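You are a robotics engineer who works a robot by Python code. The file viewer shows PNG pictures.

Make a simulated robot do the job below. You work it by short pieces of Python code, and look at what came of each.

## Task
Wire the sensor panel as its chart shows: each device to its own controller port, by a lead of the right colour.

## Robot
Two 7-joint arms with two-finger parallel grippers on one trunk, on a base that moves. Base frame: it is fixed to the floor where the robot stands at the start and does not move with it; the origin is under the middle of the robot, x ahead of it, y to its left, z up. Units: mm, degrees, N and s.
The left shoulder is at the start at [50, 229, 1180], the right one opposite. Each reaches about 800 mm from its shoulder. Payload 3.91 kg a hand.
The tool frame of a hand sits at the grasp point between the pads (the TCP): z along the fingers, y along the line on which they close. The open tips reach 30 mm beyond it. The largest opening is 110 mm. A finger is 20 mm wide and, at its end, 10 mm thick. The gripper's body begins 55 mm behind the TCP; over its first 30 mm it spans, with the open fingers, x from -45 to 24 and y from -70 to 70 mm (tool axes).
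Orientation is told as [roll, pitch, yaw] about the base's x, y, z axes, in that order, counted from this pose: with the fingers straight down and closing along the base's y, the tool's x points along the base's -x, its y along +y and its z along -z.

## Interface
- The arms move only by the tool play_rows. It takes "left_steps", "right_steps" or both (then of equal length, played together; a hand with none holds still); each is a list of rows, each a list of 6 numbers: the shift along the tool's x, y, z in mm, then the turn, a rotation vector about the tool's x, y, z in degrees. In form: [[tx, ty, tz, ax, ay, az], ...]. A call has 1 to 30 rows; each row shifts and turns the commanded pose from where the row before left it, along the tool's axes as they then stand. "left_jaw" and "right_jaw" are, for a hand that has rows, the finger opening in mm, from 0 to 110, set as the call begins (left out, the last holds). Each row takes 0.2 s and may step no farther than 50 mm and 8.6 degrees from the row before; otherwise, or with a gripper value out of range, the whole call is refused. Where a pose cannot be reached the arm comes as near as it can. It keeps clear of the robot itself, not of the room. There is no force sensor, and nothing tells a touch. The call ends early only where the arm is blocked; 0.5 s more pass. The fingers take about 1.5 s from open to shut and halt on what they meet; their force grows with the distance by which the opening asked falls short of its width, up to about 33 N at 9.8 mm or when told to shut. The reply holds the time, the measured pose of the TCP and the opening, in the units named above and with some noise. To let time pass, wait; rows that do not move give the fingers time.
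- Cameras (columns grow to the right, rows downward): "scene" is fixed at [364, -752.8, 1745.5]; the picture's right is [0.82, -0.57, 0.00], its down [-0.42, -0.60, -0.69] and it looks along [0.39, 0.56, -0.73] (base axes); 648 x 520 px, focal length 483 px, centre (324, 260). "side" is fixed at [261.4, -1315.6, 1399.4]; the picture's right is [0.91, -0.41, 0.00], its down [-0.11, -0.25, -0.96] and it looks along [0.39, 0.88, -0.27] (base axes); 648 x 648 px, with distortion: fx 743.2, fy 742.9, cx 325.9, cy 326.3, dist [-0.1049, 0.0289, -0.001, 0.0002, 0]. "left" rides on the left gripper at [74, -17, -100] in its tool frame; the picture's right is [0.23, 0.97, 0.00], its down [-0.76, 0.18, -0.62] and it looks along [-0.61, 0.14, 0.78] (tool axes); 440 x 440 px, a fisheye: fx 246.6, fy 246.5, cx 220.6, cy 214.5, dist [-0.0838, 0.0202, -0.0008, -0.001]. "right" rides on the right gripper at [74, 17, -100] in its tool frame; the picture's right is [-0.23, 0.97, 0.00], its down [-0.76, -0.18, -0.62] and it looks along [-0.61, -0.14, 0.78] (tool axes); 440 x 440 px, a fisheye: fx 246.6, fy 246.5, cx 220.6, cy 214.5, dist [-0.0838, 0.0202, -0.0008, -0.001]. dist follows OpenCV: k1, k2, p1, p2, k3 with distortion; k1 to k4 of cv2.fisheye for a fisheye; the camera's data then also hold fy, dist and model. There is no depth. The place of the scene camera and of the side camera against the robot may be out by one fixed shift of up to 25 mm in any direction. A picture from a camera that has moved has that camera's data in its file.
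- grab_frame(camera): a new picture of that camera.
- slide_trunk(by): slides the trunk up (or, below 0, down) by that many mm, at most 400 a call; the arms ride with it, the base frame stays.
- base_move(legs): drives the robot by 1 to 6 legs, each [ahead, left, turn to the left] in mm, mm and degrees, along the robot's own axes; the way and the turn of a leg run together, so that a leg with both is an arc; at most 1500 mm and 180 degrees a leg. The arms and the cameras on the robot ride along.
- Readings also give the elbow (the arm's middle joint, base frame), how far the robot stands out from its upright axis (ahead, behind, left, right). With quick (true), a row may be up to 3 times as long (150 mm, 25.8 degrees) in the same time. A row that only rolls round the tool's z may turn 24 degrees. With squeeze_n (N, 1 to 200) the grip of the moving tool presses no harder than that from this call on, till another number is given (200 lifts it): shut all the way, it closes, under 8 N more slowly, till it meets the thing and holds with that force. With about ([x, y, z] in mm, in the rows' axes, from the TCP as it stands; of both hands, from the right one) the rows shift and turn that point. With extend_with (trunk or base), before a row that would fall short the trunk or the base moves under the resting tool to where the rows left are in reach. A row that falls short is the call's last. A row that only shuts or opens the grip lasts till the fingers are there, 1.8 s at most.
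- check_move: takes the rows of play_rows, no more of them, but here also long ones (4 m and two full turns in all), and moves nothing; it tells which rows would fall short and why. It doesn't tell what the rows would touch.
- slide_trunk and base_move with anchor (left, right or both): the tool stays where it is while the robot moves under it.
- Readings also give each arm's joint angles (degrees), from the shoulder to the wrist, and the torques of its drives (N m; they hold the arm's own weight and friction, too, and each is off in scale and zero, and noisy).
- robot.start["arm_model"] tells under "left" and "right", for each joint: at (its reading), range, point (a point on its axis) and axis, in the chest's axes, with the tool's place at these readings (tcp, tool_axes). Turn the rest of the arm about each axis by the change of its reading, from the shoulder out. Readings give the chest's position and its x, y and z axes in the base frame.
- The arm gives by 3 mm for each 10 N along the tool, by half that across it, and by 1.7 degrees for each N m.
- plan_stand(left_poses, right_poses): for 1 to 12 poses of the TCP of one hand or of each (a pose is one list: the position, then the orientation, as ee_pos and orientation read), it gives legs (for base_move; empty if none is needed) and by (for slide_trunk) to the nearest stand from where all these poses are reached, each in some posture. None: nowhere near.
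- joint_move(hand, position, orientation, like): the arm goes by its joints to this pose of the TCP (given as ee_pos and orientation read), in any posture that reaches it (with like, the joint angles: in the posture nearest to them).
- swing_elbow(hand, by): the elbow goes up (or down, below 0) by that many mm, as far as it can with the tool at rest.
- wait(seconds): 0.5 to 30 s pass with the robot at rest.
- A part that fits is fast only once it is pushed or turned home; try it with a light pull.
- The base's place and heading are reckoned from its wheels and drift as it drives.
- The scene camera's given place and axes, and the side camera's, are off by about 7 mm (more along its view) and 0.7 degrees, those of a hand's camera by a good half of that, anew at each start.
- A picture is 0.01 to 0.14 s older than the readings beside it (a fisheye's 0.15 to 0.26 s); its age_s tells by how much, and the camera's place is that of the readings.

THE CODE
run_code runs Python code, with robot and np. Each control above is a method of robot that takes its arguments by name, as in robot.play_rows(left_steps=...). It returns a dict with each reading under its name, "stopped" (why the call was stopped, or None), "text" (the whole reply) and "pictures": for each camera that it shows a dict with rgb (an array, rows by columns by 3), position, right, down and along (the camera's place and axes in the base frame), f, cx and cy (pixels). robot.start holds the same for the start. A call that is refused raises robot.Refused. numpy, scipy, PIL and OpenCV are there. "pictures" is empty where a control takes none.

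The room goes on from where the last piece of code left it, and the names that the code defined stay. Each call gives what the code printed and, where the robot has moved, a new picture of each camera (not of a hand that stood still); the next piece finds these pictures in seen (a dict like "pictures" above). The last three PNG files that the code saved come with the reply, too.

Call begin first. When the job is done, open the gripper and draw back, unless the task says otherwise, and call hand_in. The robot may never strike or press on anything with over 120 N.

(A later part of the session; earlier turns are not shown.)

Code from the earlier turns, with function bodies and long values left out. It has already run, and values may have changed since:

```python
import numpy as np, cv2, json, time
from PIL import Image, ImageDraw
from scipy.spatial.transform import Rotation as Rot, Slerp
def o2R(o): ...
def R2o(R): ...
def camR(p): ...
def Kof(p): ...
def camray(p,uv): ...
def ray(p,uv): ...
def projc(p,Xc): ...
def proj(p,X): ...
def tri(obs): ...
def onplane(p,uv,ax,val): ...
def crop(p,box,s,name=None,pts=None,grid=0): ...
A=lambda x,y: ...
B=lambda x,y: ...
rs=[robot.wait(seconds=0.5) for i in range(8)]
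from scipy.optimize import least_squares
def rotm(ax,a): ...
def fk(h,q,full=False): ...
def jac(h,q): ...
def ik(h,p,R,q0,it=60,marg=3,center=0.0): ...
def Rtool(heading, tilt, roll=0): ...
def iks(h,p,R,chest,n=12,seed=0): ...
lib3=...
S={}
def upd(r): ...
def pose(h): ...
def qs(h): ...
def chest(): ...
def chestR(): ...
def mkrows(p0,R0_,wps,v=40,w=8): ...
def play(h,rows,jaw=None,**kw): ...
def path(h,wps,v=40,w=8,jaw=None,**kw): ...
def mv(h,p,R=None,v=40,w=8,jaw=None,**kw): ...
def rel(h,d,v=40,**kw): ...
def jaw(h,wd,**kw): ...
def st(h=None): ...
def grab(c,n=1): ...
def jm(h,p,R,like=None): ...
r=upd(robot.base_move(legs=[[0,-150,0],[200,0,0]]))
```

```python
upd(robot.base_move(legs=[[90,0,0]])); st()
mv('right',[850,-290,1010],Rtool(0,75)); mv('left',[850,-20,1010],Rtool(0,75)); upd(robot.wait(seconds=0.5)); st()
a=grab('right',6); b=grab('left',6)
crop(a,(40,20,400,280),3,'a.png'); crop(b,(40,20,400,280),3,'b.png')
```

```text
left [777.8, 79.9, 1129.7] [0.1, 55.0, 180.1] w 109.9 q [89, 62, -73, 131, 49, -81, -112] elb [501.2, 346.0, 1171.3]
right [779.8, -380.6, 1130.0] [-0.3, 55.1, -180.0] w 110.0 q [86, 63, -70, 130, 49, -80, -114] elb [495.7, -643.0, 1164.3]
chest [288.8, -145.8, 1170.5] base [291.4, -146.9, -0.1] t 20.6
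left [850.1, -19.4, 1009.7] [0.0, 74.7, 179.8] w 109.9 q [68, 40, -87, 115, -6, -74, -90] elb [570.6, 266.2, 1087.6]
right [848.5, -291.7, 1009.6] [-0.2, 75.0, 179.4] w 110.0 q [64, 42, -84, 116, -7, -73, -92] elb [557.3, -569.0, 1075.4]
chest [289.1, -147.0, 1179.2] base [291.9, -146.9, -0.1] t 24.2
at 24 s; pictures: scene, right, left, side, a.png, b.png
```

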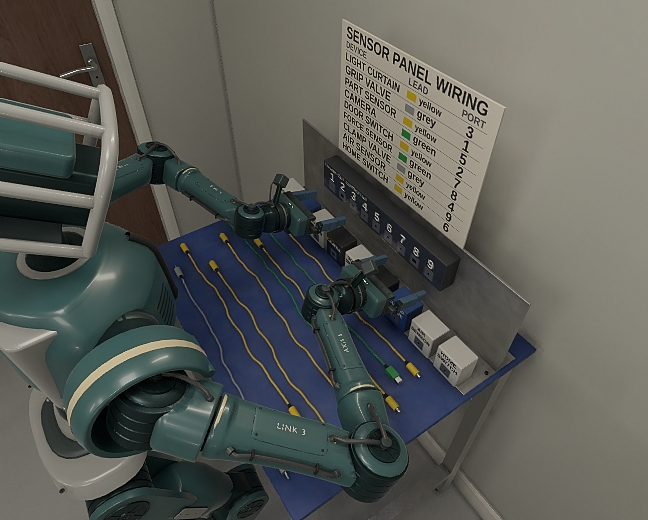

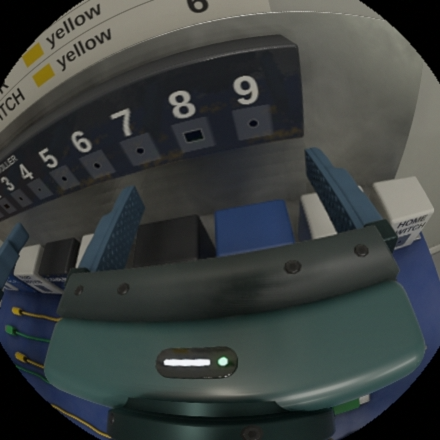

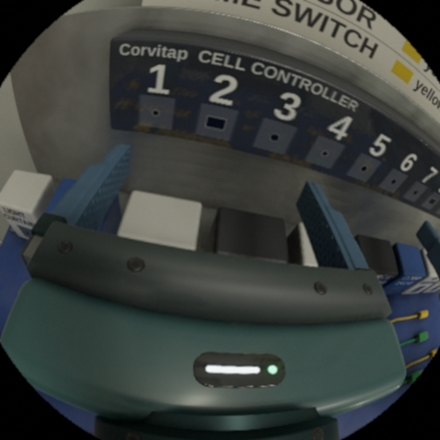

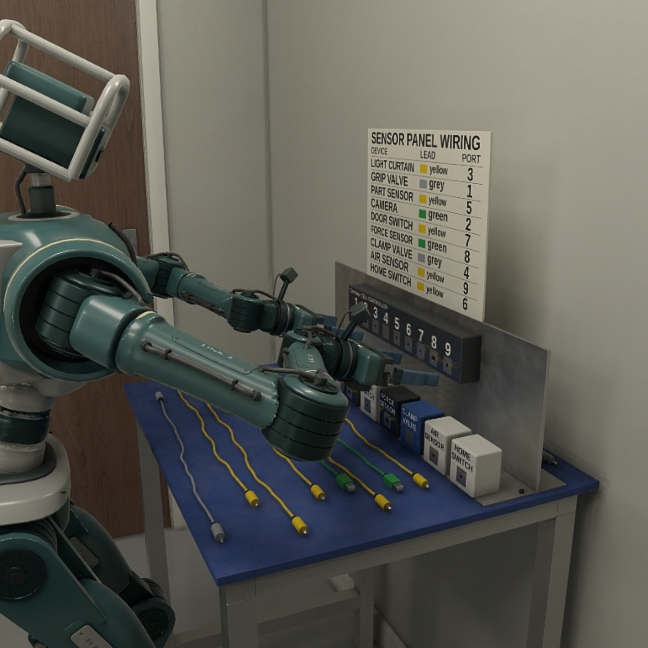

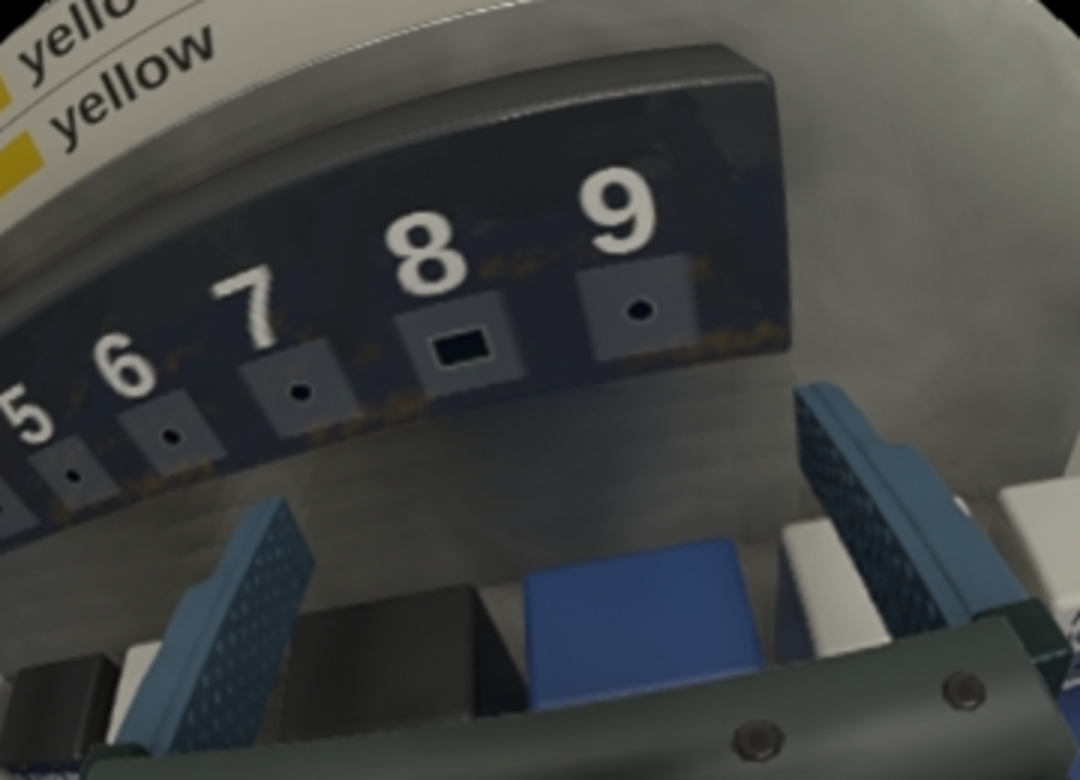

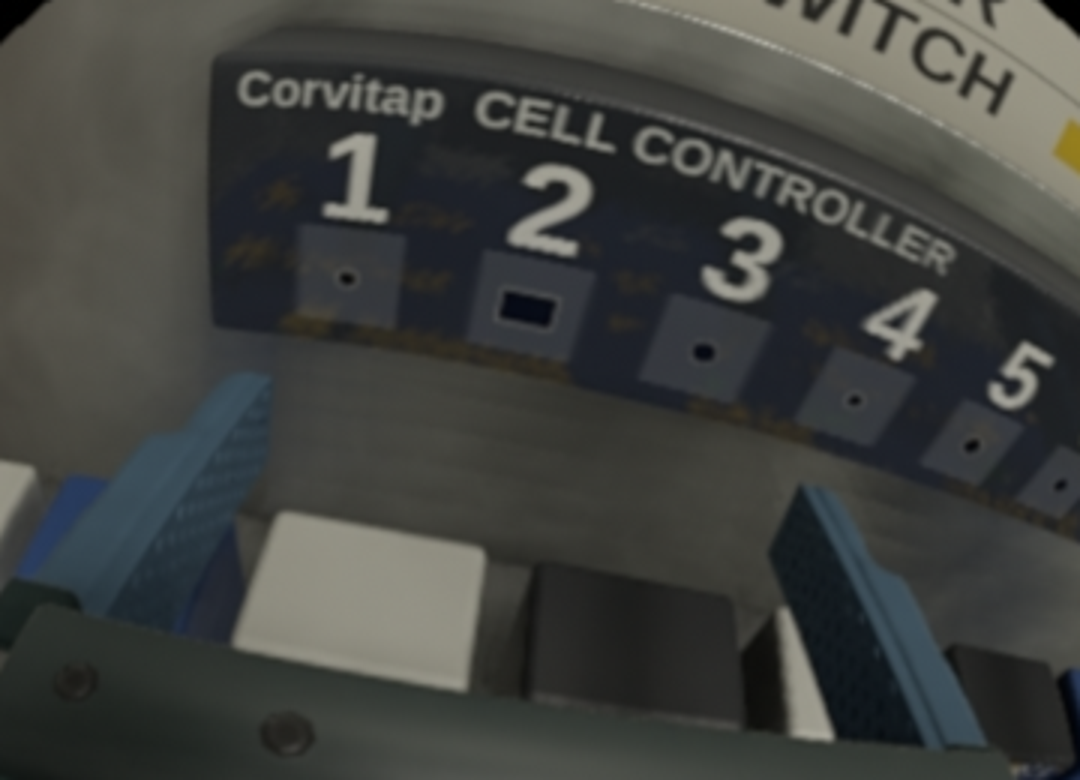

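```python
lib4 = r'''
import pickle
def _box(lo,hi,st=14):
    g=[np.linspace(a,b,max(2,int(np.ceil((b-a)/st))+1)) for a,b in zip(lo,hi)]
    X=np.array(np.meshgrid(*g,indexing='ij')).reshape(3,-1).T
    m=np.any(np.isclose(X,lo)|np.isclose(X,hi),1); return X[m]
def handpts(h,w):
    s=1 if h=='right' else -1
    f=np.vstack([_box([-10,w/2,0],[10,w/2+10,30],10),_box([-10,w/2,-55],[10,w/2+15,0],12)]); f=np.vstack([f,f*[1,-1,1]])
    b=np.vstack([_box([-45,-70,-85],[24,70,-55]),_box([-48,-70,-112],[30,70,-85])])
    sp=np.array([[0,0,-135,48],[0,0,-165,48],[0,0,-190,52],[80,s*18,-108,26],[55,s*10,-125,18]],float)
    return f,b,sp
BOX={'table':([465,-540,780],[1082,248,840]),'dev':([864,-505,840],[920,207,919]),'ctrl':([922,-368,976],[966,62,1056]),'plate':([962,-528,840],[974,226,1076]),'chart':([962,-363,1076],[974,52,1380]),'wall':([1095,-3000,0],[1300,3000,3000])}
def dbox(X,b):
    lo,hi=np.array(b[0],float),np.array(b[1],float); d=np.maximum(lo-X,X-hi)
    return np.linalg.norm(np.maximum(d,0),axis=1)+np.minimum(d.max(1),0)
def clear(h,p,R,w,parts=False):
    f,b,sp=handpts(h,w); out={}
    for n,bx in BOX.items():
        out['f-'+n]=dbox(f@R.T+p,bx).min(); out['b-'+n]=min(dbox(b@R.T+p,bx).min(),(dbox(sp[:,:3]@R.T+p,bx)-sp[:,3]).min())
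    if parts: return out
    k=min(out,key=out.get); return round(out[k],1),k
def handgap(pl,Rl,wl,pr,Rr,wr):
    from scipy.spatial.distance import cdist
    o=[]
    for h,p,R,w in [('left',pl,Rl,wl),('right',pr,Rr,wr)]:
        f,b,sp=handpts(h,w); X=np.vstack([f,b,sp[:,:3]])@R.T+p; o.append((X,np.r_[np.zeros(len(f)+len(b)),sp[:,3]]))
    return (cdist(o[0][0],o[1][0])-o[0][1][:,None]-o[1][1][None]).min()
def other(h): return 'left' if h=='right' else 'right'
def pathclear(h,wps,w=None,p0=None,R0_=None):
    p,R=pose(h) if p0 is None else (p0,R0_); w=S[h+'_width'] if w is None else w; worst=(1e9,''); po,Ro=pose(other(h)); wo=S[other(h)+'_width']; hg=1e9
    for wp in wps:
        p1=np.array(wp[0],float); R1=wp[1] if wp[1] is not None else R; rv=Rot.from_matrix(R.T@R1).as_rotvec()
        n=int(max(1,np.linalg.norm(p1-p)/20,np.degrees(np.linalg.norm(rv))/6))+1
        for t in np.linspace(0,1,n+1)[1:]:
            pp=p+(p1-p)*t; RR=R@Rot.from_rotvec(rv*t).as_matrix(); c=clear(h,pp,RR,w)
            if c[0]<worst[0]: worst=c
            if np.linalg.norm(pp-po)<450: hg=min(hg,handgap(pp,RR,w,po,Ro,wo) if h=='left' else handgap(po,Ro,wo,pp,RR,w))
        p,R=p1,R1
    return worst,round(hg,1)
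def go(h,wps,v=40,w=8,marg=10,hmarg=20,jaw=None,chk=True,**kw):
    if isinstance(wps,tuple): wps=[wps]
    c,hg=pathclear(h,wps,w=max(S[h+'_width'],jaw or 0))
    if c[0]<marg or hg<hmarg: raise Exception(f'too near: {c} hands {hg}')
    p,R=pose(h); rows=mkrows(p,R,wps,v,w)
    r=play(h,rows,jaw,**kw)
    p,R=pose(h); e=np.linalg.norm(p-wps[-1][0])
    if chk and (r.get('stopped') or e>6): raise Exception(f'move fell short by {e:.1f}: '+r['text'][:600])
    return r
def settle(t=0.5): return upd(robot.wait(seconds=t))
'''
open('lib4.py','w').write(lib4); exec(lib4)
SUR=[]
def shot(h,n=4):
    settle(); p=grab(h,n); SUR.append(p); return p
shot('right'); shot('left')
go('left',([720,150,1120],Rtool(0,60)))
RV=[([850,-200,1030],Rtool(0,85)),([850,-120,1010],Rtool(15,70)),([840,-60,1020],Rtool(35,60,-10)),([860,-260,1030],Rtool(0,45)),([850,-360,1020],Rtool(40,60)),([850,-300,1030],Rtool(-25,65,15)),
    ([780,-430,930],Rtool(0,70)),([800,-470,900],Rtool(0,45)),([780,-380,920],Rtool(-25,60)),([790,-320,915],Rtool(0,65)),([790,-230,915],Rtool(0,65)),([780,-260,920],Rtool(40,50)),([790,-150,915],Rtool(0,65)),([790,-70,915],Rtool(15,65)),([780,-10,920],Rtool(35,55)),([720,-250,1000],Rtool(0,80)),([700,-350,1050],Rtool(10,60,-20))]
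for p,R in RV:
    go('right',(p,R)); shot('right')
st()
```

```text
Traceback (most recent call last):
  File "code9", line 62, in <module>
    go('right',(p,R)); shot('right')
    ~~^^^^^^^^^^^^^^^
Exception: move fell short by 59.5: time_s: 59.6
left_ee_pos: [719.7, 149.7, 1119.6]
left_orientation: [-0.3, 60.5, 180.1]
left_width: 109.9
left_joint angles: [81.2, 86.5, -70.8, 143.8, 44.4, -66.4, -113.2]
left_joint torques: [7.31, -0.38, 5.07, -1.2, -0.51, 0.3, -0.01]
left_elbow: [378.6, 388.4, 1180.2]
right_ee_pos: [710.9, -297.4, 1024.3]
right_orientation: [27.9, 68.4, -149.9]
right_width: 110.0
right_joint angles: [78.3, 48.7, -103.6, 144.0, -3.1, -94.3, -92.0]
right_joint torques: [9.62, 0.6, 4.2, 0.88, -1.4, -0.27, 0.07]
right_elbow: [553.0, -594.5, 1127.4]
right hand out of reach, approached as far as the arm can: row
at 60 s; pictures: scene, right, left, side
```

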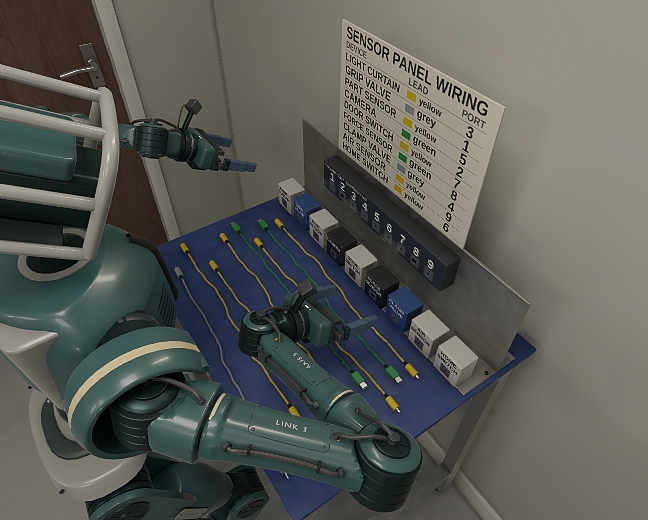

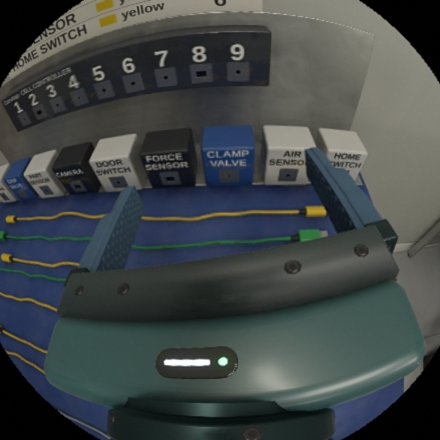

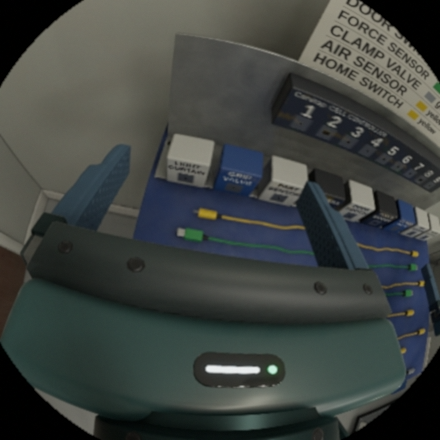

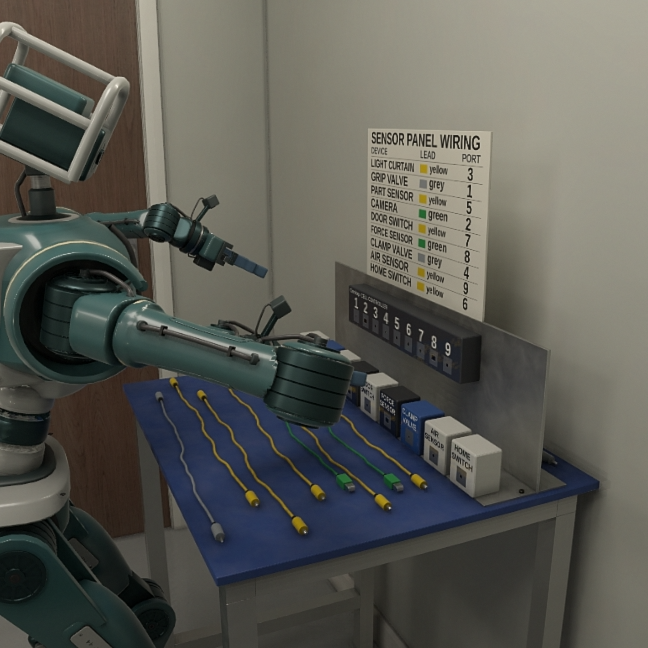

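```python
shot('right')
go('right',[([780,-330,1030],Rtool(0,60)),([780,-460,1100],Rtool(0,50))]); shot('right')
LV=[([850,-100,1030],Rtool(0,85)),([850,-180,1010],Rtool(-15,70)),([840,-240,1020],Rtool(-35,60,10)),([860,-40,1030],Rtool(0,45)),([850,60,1020],Rtool(-40,60)),([850,0,1030],Rtool(25,65,-15)),
    ([780,130,930],Rtool(0,70)),([800,170,900],Rtool(0,45)),([780,80,920],Rtool(25,60)),([790,20,915],Rtool(0,65)),([790,-70,915],Rtool(0,65)),([780,-40,920],Rtool(-40,50)),([790,-150,915],Rtool(0,65)),([790,-230,915],Rtool(-15,65)),([780,-290,920],Rtool(-35,55)),([770,-50,1000],Rtool(0,80)),([780,160,1100],Rtool(0,50))]
for p,R in LV:
    go('left',(p,R)); shot('left')
st(); pickle.dump(SUR,open('sur.pkl','wb')); print(len(SUR))
def rectify(p,o,e1,e2,w,h,res,img=None,interp=cv2.INTER_CUBIC):
    u,v=np.meshgrid((np.arange(int(w*res))+.5)/res,(np.arange(int(h*res))+.5)/res)
    X=np.array(o,float)+u[...,None]*np.array(e1,float)+v[...,None]*np.array(e2,float)
    uv=proj(p,X.reshape(-1,3)).reshape(u.shape+(2,)).astype(np.float32)
    return cv2.remap(p['rgb'] if img is None else img,uv[...,0],uv[...,1],interp)
ims=[rectify(SUR[i],[925,80,1060],[0,-1,0],[0,0,-1],470,95,2.2) for i in (2,18,20,35)]
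Image.fromarray(np.vstack(ims)).save('a.png')
```

```text
left [780.0, 159.7, 1102.9] [0.4, 49.9, -179.9] w 109.9 q [86, 76, -76, 127, 56, -68, -124] elb [434.2, 379.5, 1175.7]
right [778.8, -460.5, 1100.1] [0.2, 50.2, -179.6] w 110.0 q [95, 77, -86, 127, 56, -65, -124] elb [425.2, -676.4, 1185.8]
chest [289.4, -146.9, 1177.1] base [291.9, -146.9, -0.1] t 95.7
37
at 96 s; pictures: scene, right, left, side, a.png
```

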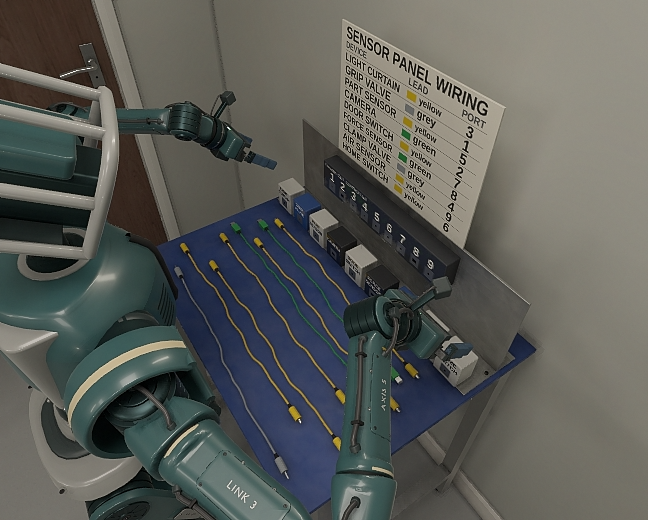

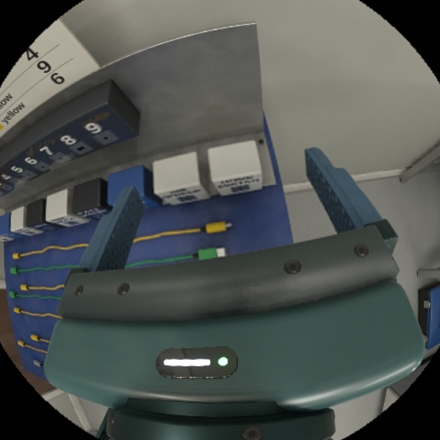

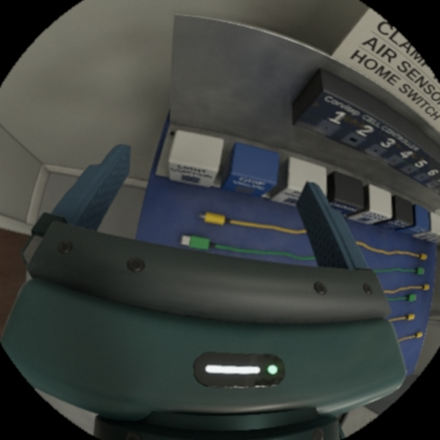

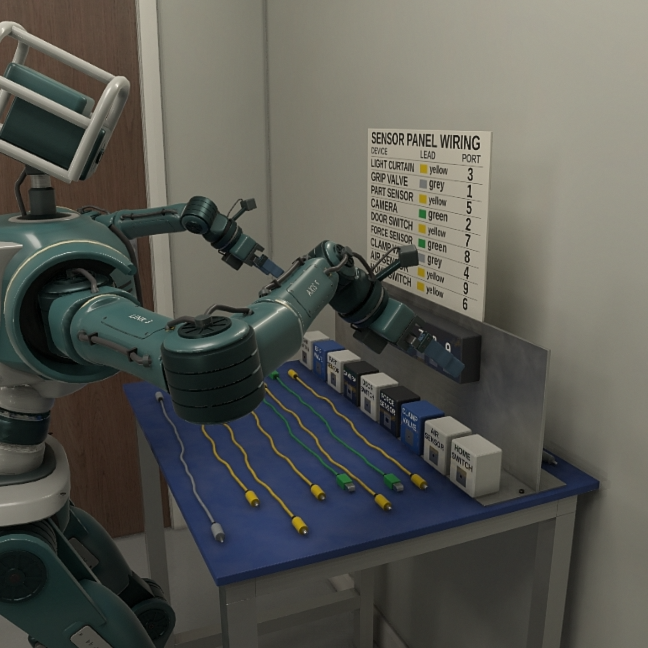

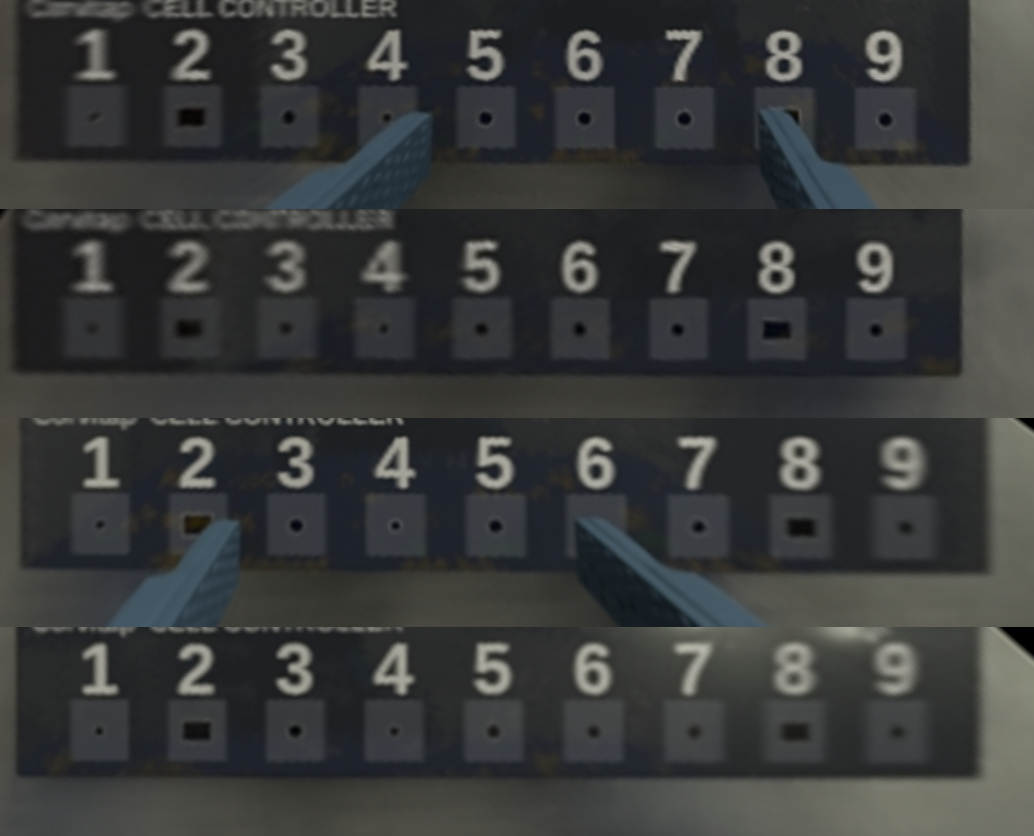

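```python
ims=[rectify(SUR[i],[866,230,925],[0,-1,0],[0,0,-1],380,95,2.8) for i in (26,29,16,30)]+[rectify(SUR[i],[866,-140,925],[0,-1,0],[0,0,-1],380,95,2.8) for i in (11,8)]
Image.fromarray(np.vstack(ims)).save('a.png')
p=SUR[3]; print(p['position'],p['tp'],(p['position']-p['tp'])@p['tR']); 
for p in SUR[:12]: print(p['cam'],(p['position']-p['tp'])@p['tR'], Rot.from_matrix(p['tR'].T@camR(p)).as_rotvec(degrees=True))
```

```text
[ 787.4 -155.8 1113.1] [ 846.7 -120.4 1011. ] [ 73.22  18.51 -97.42]
right [  73.22   15.67 -101.19] [-27.24 -34.66  98.64]
left [  74.72  -18.13 -100.54] [-32.34 -25.63  73.85]
right [  72.09   16.94 -101.29] [-27.44 -34.59  98.77]
right [ 73.22  18.51 -97.42] [-27.37 -34.48  98.73]
right [  72.3    17.15 -100.57] [-27.37 -34.59  98.74]
right [ 73.04  18.22 -99.39] [-27.47 -34.63  98.77]
right [ 74.43  17.81 -99.83] [-27.5  -34.51  98.91]
right [  73.13   17.91 -100.11] [-27.48 -34.47  98.77]
right [  73.67   16.68 -101.97] [-27.38 -34.39  98.81]
right [ 73.08  17.43 -99.72] [-27.28 -34.45  98.88]
right [  73.9    18.77 -101.46] [-27.36 -34.66  98.71]
right [  73.45   17.34 -100.07] [-27.24 -34.52  98.66]
at 96 s; pictures: a.png
```

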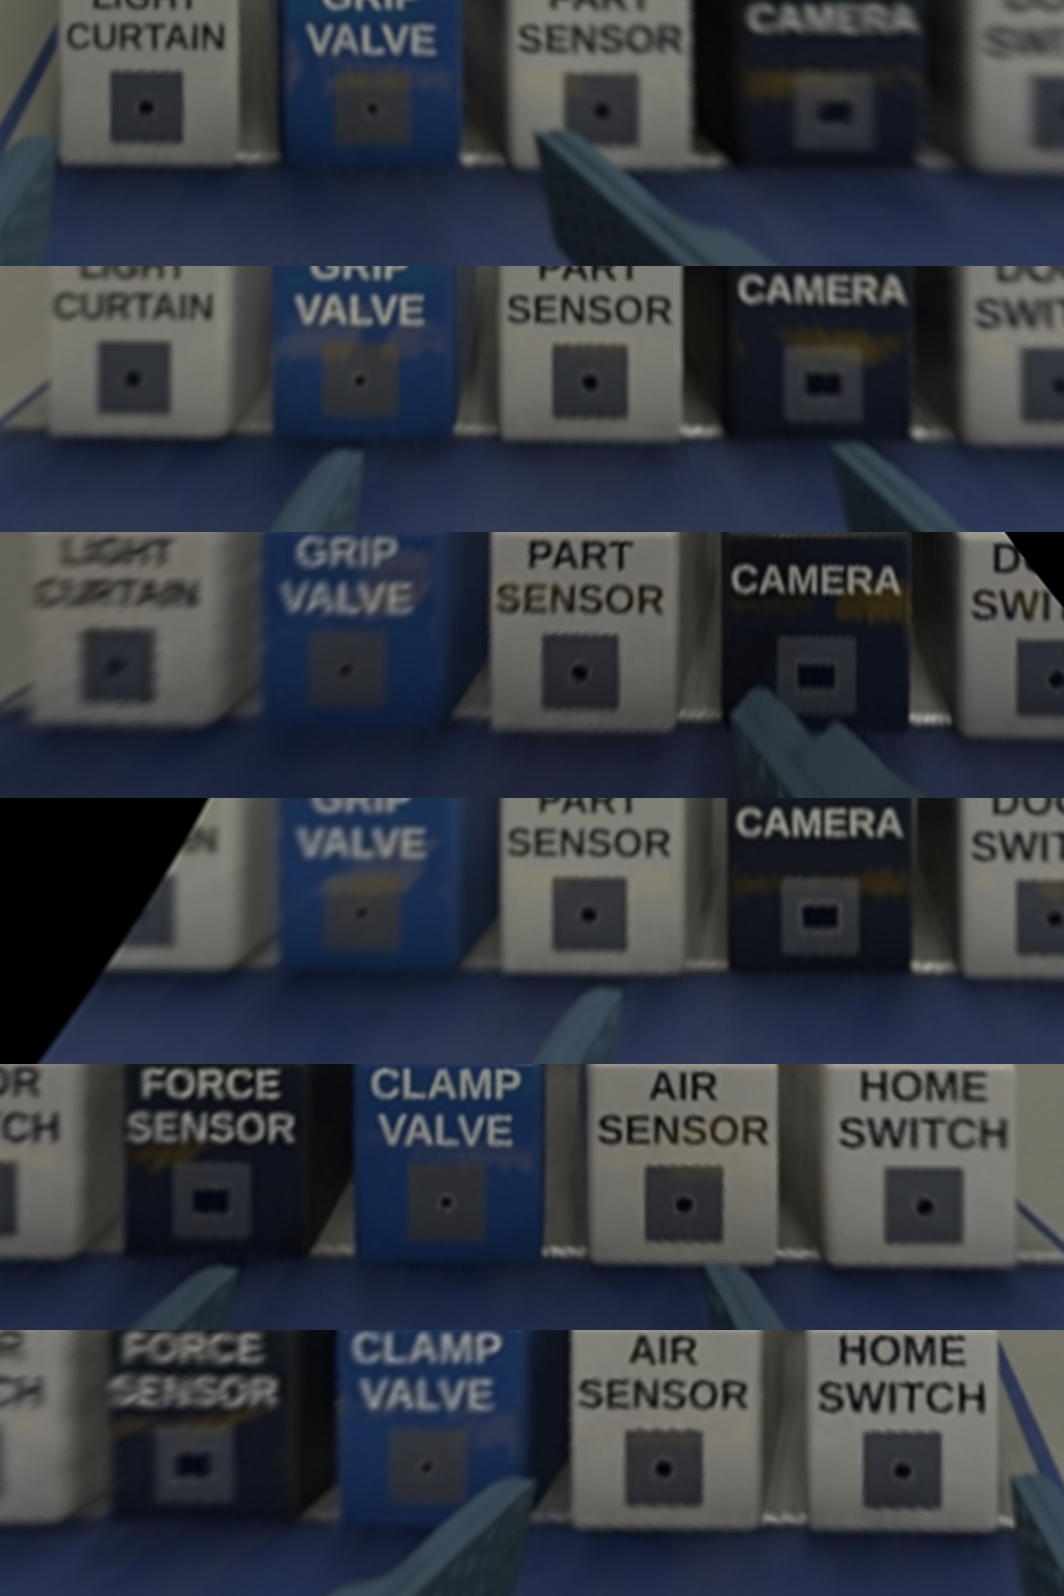

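```python
lib5 = r'''
def rectify(p,o,e1,e2,w,h,res,img=None,interp=cv2.INTER_CUBIC,border=0):
    u,v=np.meshgrid((np.arange(int(round(w*res)))+.5)/res,(np.arange(int(round(h*res)))+.5)/res)
    X=np.array(o,float)+u[...,None]*np.array(e1,float)+v[...,None]*np.array(e2,float)
    uv=proj(p,X.reshape(-1,3)).reshape(u.shape+(2,)).astype(np.float32)
    return cv2.remap(p['rgb'] if img is None else img,uv[...,0],uv[...,1],interp,borderValue=border)
EY=np.array([0,-1.,0]); EZ=np.array([0,0,-1.])
CAM={'right':(np.array([74,17,-100.]),np.array([[-0.229,0.973,0],[-0.760,-0.179,-0.624],[-0.608,-0.143,0.781]]).T),'left':(np.array([74,-17,-100.]),np.array([[0.229,0.973,0],[-0.760,0.179,-0.624],[-0.608,0.143,0.781]]).T)}
for _h in CAM:
    _u,_s,_v=np.linalg.svd(CAM[_h][1]); CAM[_h]=(CAM[_h][0],_u@_v)
def selfmask(p):
    h=p['cam']; m=np.zeros((440,440),np.uint8); cv2.circle(m,(220,215),245,1,-1)
    poly={'right':[(35,350),(62,268),(392,214),(440,330),(440,440),(35,440)],'left':[(0,300),(30,210),(392,266),(415,350),(415,440),(0,440)]}[h]
    cv2.fillPoly(m,[np.array(poly,np.int32)],0)
    w=p['w']; c,Rc=CAM[h]
    for s in(1,-1):
        for lo,hi in(([-12,w/2-3,0],[12,w/2+12,32]),([-13,w/2-3,-55],[13,w/2+21,8])):
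            X=_box(lo,hi,10)*[1,s,1]; uv=projc(p,(X-c)@Rc); cv2.fillConvexPoly(m,cv2.convexHull(uv.round().astype(np.int32)),0)
    return m
def prep(p):
    if 'g' not in p: p['g']=p['rgb'].min(2).astype(np.float32); p['m']=selfmask(p)
    return p
def setpose(p,pos,R):
    q=dict(p); q['position']=np.array(pos,float); q['right'],q['down'],q['along']=R.T; return q
def patch(p,X,w,h,res=3,img=None,**k): return rectify(p,X-EY*w/2-EZ*h/2,EY,EZ,w,h,res,p['g'] if img is None else img,**k)
def footprint(p,X):
    uv=proj(p,np.array([X,X+EY,X+EZ])); return np.linalg.svd(uv[1:]-uv[0])[1]
def visible(p,X,w,h):
    if (X-p['position'])@p['along']<40 or X[0]-p['position'][0]<25: return False
    return patch(p,X,w,h,0.5,img=p['m'],interp=cv2.INTER_NEAREST).mean()>0.97
def peak(c):
    j,i=np.unravel_index(np.argmax(c),c.shape)
    if i in(0,c.shape[1]-1) or j in(0,c.shape[0]-1): return None
    a=c[j-1:j+2,i-1:i+2].astype(float); g=np.array([a[1,2]-a[1,0],a[2,1]-a[0,1]])/2
    H=np.array([[a[1,2]-2*a[1,1]+a[1,0],(a[2,2]-a[2,0]-a[0,2]+a[0,0])/4],[0,a[2,1]-2*a[1,1]+a[0,1]]]); H[1,0]=H[0,1]
    try: d=-np.linalg.solve(H,g)
    except Exception: return None
    if np.abs(d).max()>1.5: d=np.zeros(2)
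    return i+d[0],j+d[1],a[1,1]
def match(p,L,sr,res=3):
    X=L['X']; w,h=L['sz']
    if not visible(p,X,w,h): return None
    f=footprint(p,X)
    if f[1]<0.33: return None
    I=patch(p,X,w+2*sr,h+2*sr,res); I=I-cv2.GaussianBlur(I,(0,0),6*res)*0.0
    r=peak(cv2.matchTemplate(I,L['T'],cv2.TM_CCOEFF_NORMED))
    if r is None: return None
    d=EY*(r[0]/res-sr)+EZ*(r[1]/res-sr)
    return proj(p,X+d),r[2],d
'''
open('lib5.py','w').write(lib5); exec(lib5)
for p in SUR: prep(p)
LM={}
for i in range(9):
    y=35-44.6*i
    LM[f'P{i+1}']=dict(X=np.array([928,y,1005.]),sz=(32,30)); LM[f'N{i+1}']=dict(X=np.array([928,y,1034.]),sz=(24,28))
    y=175-80.3*i
    LM[f'D{i+1}']=dict(X=np.array([877,y,875.]),sz=(34,34)); LM[f'L{i+1}']=dict(X=np.array([877,y,907.]),sz=(56,28))
for j in range(4): LM[f'T{j}']=dict(X=np.array([928,48-42*j,1055.]),sz=(40,12))
def bestviews(L,VS):
    c=[(footprint(p,L['X'])[1]*(1.15 if p['cam']=='right' else 1),i) for i,p in enumerate(VS) if visible(p,L['X'],L['sz'][0]+8,L['sz'][1]+8)]
    return sorted(c)[::-1]
tiles=[]
for k,L in LM.items():
    L['ref']=bestviews(L,SUR)[0][1]; L['T']=patch(SUR[L['ref']],L['X'],*L['sz'])
def showT(name='a.png'):
    W=np.zeros((5*110,9*175),np.uint8)
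    for k,L in LM.items():
        if k[0] not in 'TNPLD': continue
        r='TNPLD'.index(k[0]); c=int(k[1:])-(k[0]!='T'); T=np.clip(L['T']*1.5,0,255); W[r*110:r*110+T.shape[0],c*175:c*175+T.shape[1]]=T
    Image.fromarray(W).save(name)
showT(); print({k:L['ref'] for k,L in LM.items()})
```

```text
{'P1': 1, 'N1': 1, 'D1': 26, 'L1': 27, 'P2': 1, 'N2': 1, 'D2': 29, 'L2': 29, 'P3': 1, 'N3': 4, 'D3': 29, 'L3': 29, 'P4': 3, 'N4': 3, 'D4': 15, 'L4': 15, 'P5': 3, 'N5': 3, 'D5': 14, 'L5': 15, 'P6': 3, 'N6': 3, 'D6': 12, 'L6': 12, 'P7': 2, 'N7': 3, 'D7': 11, 'L7': 11, 'P8': 0, 'N8': 0, 'D8': 11, 'L8': 11, 'P9': 0, 'N9': 0, 'D9': 8, 'L9': 9, 'T0': 1, 'T1': 1, 'T2': 4, 'T3': 4}
at 96 s; pictures: a.png
```

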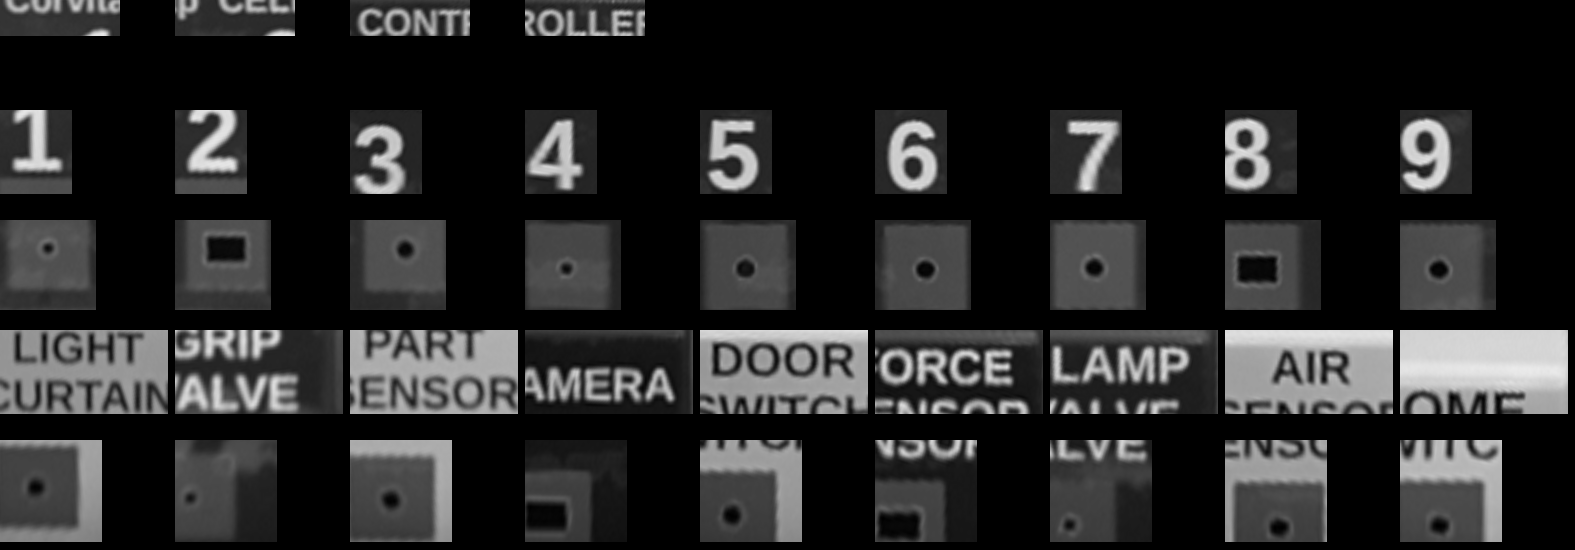

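```python
off={'P1':(48,28),'P2':(51,29),'P3':(55,29),'P4':(41,48),'P5':(45,48),'P6':(50,49),'P7':(44,47),'P8':(32,48),'P9':(38,49),'D1':(36,47),'D2':(15,57),'D3':(41,59),'D4':(21,76),'D5':(32,75),'D6':(24,85),'D7':(20,84),'D8':(53,87),'D9':(40,85)}
for k,(u,v) in off.items():
    L=LM[k]; L['X']=L['X']+EY*(u/3-L['sz'][0]/2)+EZ*(v/3-L['sz'][1]/2); L['T']=patch(SUR[L['ref']],L['X'],*L['sz'])
    M=LM[('N' if k[0]=='P' else 'L')+k[1]]; M['ref']=L['ref']; M['X']=L['X']+[0,0,28.5 if k[0]=='P' else 31]; M['T']=patch(SUR[M['ref']],M['X'],*M['sz'])
for j in range(4):
    M=LM[f'T{j}']; ref=LM['P2' if j<2 else 'P4']; M['ref']=ref['ref']; M['X'][2]=ref['X'][2]+50; M['T']=patch(SUR[M['ref']],M['X'],*M['sz'])
def collect(VS,sr,th):
    O=[]
    for i,p in enumerate(VS):
        for k,L in LM.items():
            m=match(p,L,sr)
            if m and m[1]>th: O.append((i,k,m[0],m[1]))
    return O
from scipy.sparse import lil_matrix
def BA(O,X0,fs=1.0,sig=(0.7,0.1)):
    keys=list(X0); ki={k:j for j,k in enumerate(keys)}; n=len(SUR)
    byv=[[o for o in O if o[0]==i] for i in range(n)]
    idx=[np.array([ki[o[1]] for o in b],int) for b in byv]; uvs=[np.array([o[2] for o in b]).reshape(-1,2) for b in byv]
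    def cams(x):
        he=x[:12].reshape(2,6); d=x[12:12+6*n].reshape(n,6); out=[]
        for i,p in enumerate(SUR):
            e=he[int(p['cam']=='left')]; Rc=camR(p)
            out.append((p['position']+Rc@e[:3]+d[i,:3],Rot.from_rotvec(d[i,3:],degrees=True).as_matrix()@Rc@Rot.from_rotvec(e[3:],degrees=True).as_matrix()))
        return out
    def f(x):
        X=x[12+6*n:].reshape(-1,3); r=[]
        for i,(c,R) in enumerate(cams(x)):
            if len(idx[i]):
                e=(projc(SUR[i],(X[idx[i]]-c)@R)-uvs[i])/0.2; a=np.linalg.norm(e,axis=1,keepdims=True)*0.2/fs
                r.append((e*np.sqrt(np.log1p(a**2+1e-12)/(a**2+1e-12))).ravel())
        d=x[12:12+6*n].reshape(n,6)/np.repeat(sig,3)
        return np.concatenate(r+[d.ravel(),(x[:12].reshape(2,6)/np.repeat([5,.6],3)).ravel()])
    x0=np.r_[np.zeros(12+6*n),np.array([X0[k] for k in keys]).ravel()]
    m=2*len(O)+6*n+12; Sp=lil_matrix((m,len(x0))); r=0
    for i in range(n):
        for j in idx[i]:
            Sp[r:r+2,:12]=1; Sp[r:r+2,12+6*i:18+6*i]=1; Sp[r:r+2,12+6*n+3*j:15+6*n+3*j]=1; r+=2
    for j in range(6*n): Sp[r+j,12+j]=1
    for j in range(12): Sp[r+6*n+j,j]=1
    from scipy.optimize._numdiff import approx_derivative, group_columns
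    Sp=Sp.tocsr(); gr=group_columns(Sp)
    s=least_squares(f,x0,jac=lambda x:approx_derivative(f,x,method='2-point',abs_step=1e-4,sparsity=(Sp,gr)).toarray(),max_nfev=40)
    X=s.x[12+6*n:].reshape(-1,3); C=cams(s.x); VS=[setpose(p,*c) for p,c in zip(SUR,C)]
    err=np.array([np.linalg.norm(proj(VS[o[0]],X[ki[o[1]]])-o[2]) for o in O])
    print('obs',len(O),'err med/90/max',np.median(err),np.percentile(err,90),err.max()); print('handeye',s.x[:12].reshape(2,6)); print('pose dev std',s.x[12:12+6*n].reshape(n,6).std(0))
    return {k:X[ki[k]] for k in keys},VS,s.x,err
t=time.time()
O=collect(SUR,16,0.75); Xn,VS,xs,err=BA(O,{k:L['X'] for k,L in LM.items()},fs=3); print(time.time()-t)
for k in Xn: 
    if k[0] in 'PD': print(k,Xn[k],sum(o[1]==k for o in O))
```

```text
obs 360 err med/90/max 0.0565441908737538 0.13360750812866215 0.4641372391093883
handeye [[ 1.    0.65 -3.66  0.02  0.1   0.35]
 [ 2.21  3.57  1.89  0.23 -0.13  0.26]]
pose dev std [0.46 0.57 0.54 0.04 0.03 0.03]
5.923360824584961
P1 [ 921.14   30.75 1011.63] 11
D1 [863.52 175.69 886.5 ] 5
P2 [ 920.29  -13.16 1011.59] 12
D2 [862.23  95.86 886.16] 5
P3 [ 919.65  -57.1  1011.82] 11
D3 [861.02  15.81 886.71] 5
P4 [ 918.79 -100.83 1011.6 ] 10
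D4 [859.78 -63.97 886.41] 6
P5 [ 918.24 -144.79 1011.72] 12
D5 [ 858.62 -143.81  886.58] 6
P6 [ 917.49 -188.89 1011.68] 10
D6 [ 857.27 -223.74  886.91] 7
P7 [ 916.87 -232.85 1011.73] 12
D7 [ 856.04 -303.79  886.72] 5
P8 [ 916.2  -276.71 1011.87] 11
D8 [ 855.1  -383.65  886.39] 5
P9 [ 915.52 -320.39 1011.84] 10
D9 [ 854.07 -464.25  886.25] 2
at 96 s; pictures: none, as the robot has not moved
```

```python
PH=np.radians(-0.86); NX=np.array([np.cos(PH),np.sin(PH),0]); EY=np.array([np.sin(PH),-np.cos(PH),0])
for k in Xn: LM[k]['X']=Xn[k].copy()
def avgT(L,VS,nb=4,res=3,sz=None):
    sz=sz or L['sz']; bv=bestviews(L,VS)[:nb]; bv=[b for b in bv if b[0]>0.7*bv[0][0]]
    Ts=[patch(VS[i],L['X'],*sz,res) for _,i in bv]; m=np.mean([T.mean() for T in Ts])
    return np.average([T*m/T.mean() for T in Ts],0,weights=[b[0]**3 for b in bv]).astype(np.float32)
def symc(T,res):
    c=int(2*res); r=peak(cv2.matchTemplate(T,np.ascontiguousarray(T[c:-c,c:-c][::-1,::-1]),cv2.TM_CCOEFF_NORMED))
    return (r[0]-c)/2/res,(r[1]-c)/2/res
for it in range(2):
    for k,L in LM.items():
        if k[0] in 'PD':
            s=(24,20) if k in('P2','P8','D4','D6') else (15,15)
            du,dv=symc(avgT(L,VS,res=6,sz=s),6); L['X']=L['X']+EY*du+EZ*dv
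    for i in range(1,10):
        LM[f'N{i}']['X']=LM[f'P{i}']['X']+[0,0,28.5]; LM[f'L{i}']['X']=LM[f'D{i}']['X']+[0,0,31]
    for k,L in LM.items(): L['T']=avgT(L,VS)
    O=collect(VS,3,0.8); Xn,VS,xs,err=BA(O,{k:L['X'] for k,L in LM.items()},fs=0.3)
    for k in Xn: LM[k]['X']=Xn[k].copy()
for k in Xn: 
    if k[0] in 'PD': print(k,Xn[k],Xn[k]@NX,Xn[k]@EY,Xn[('N' if k[0]=='P' else 'L')+k[1]]@NX,sum(o[1]==k for o in O))
showT('a.png')
ims=[rectify(VS[i],np.array([963,80,1200]),EY,EZ,470,130,2.) for i in (2,20,17,35)]
Image.fromarray(np.vstack(ims)).save('b.png')
Image.fromarray(np.clip(np.hstack([avgT(LM[k],VS,res=10,sz=(30,30)) for k in('P4','P6','P8','D6')])*2.5,0,255).astype(np.uint8)).save('c.png')
```

```text
obs 409 err med/90/max 0.04674826851650749 0.12538533082643033 0.7424362357797113
handeye [[ 1.08  0.77 -3.87  0.05  0.1   0.34]
 [ 2.35  3.56  1.75  0.22 -0.13  0.25]]
pose dev std [0.48 0.58 0.56 0.04 0.03 0.04]
obs 408 err med/90/max 0.046196057483764194 0.12291294146452367 0.743644409654515
handeye [[ 1.09  0.78 -3.87  0.06  0.1   0.34]
 [ 2.35  3.55  1.74  0.22 -0.13  0.25]]
pose dev std [0.48 0.58 0.56 0.04 0.03 0.04]
P1 [ 921.02   30.55 1011.49] 920.4561284168894 -44.36812535489609 920.507140449671 10
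D1 [863.45 175.54 886.32] 860.7138565542677 -188.48254754037586 860.6787642890309 5
P2 [ 920.17  -13.38 1011.59] 920.2688250045042 -0.4362056513676034 920.4447083324405 12
D2 [862.04  95.52 886.34] 860.5096182983747 -108.45149013301102 860.5657843669904 7
P3 [ 919.54  -57.3  1011.51] 920.2945057914288 43.4952096277077 920.3809736215271 10
D3 [860.95  15.88 886.45] 860.6129590281882 -28.804419942473686 860.5456147305129 7
P4 [ 918.72 -101.29 1011.56] 920.1362449158745 87.49160668873343 920.325923483832 10
D4 [859.52 -64.07 886.66] 860.3897104172931 51.15902889382159 860.5457705971744 10
P5 [ 918.12 -145.09 1011.59] 920.1955143583123 131.29345452450644 920.293980833254 11
D5 [ 858.47 -144.03  886.52] 860.5356131810469 131.12456476750748 860.5306548438028 10
P6 [ 917.37 -189.13 1011.66] 920.1014505355948 175.33544549143045 920.2912491625527 10
D6 [ 857.15 -223.95  886.77] 860.4145658787553 211.05955368065494 860.5658450551612 11
P7 [ 916.72 -233.03 1011.63] 920.118783923128 219.24402613419002 920.2719176730358 11
D7 [ 856.05 -303.98  886.67] 860.5162553730275 291.09875995680727 860.6588238316155 8
P8 [ 916.01 -276.96 1011.7 ] 920.0681371366843 263.1775866243755 920.272800176597 12
D8 [ 855.07 -384.01  886.36] 860.7388128240266 371.13081650114685 860.7020236060121 8
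P9 [ 915.38 -320.77 1011.75] 920.0943274820602 306.99331993718215 920.2539342059661 11
D9 [ 853.89 -464.19  886.19] 860.7658258541856 451.31742217159183 860.5860015044541 6
at 96 s; pictures: a.png, b.png, c.png
```

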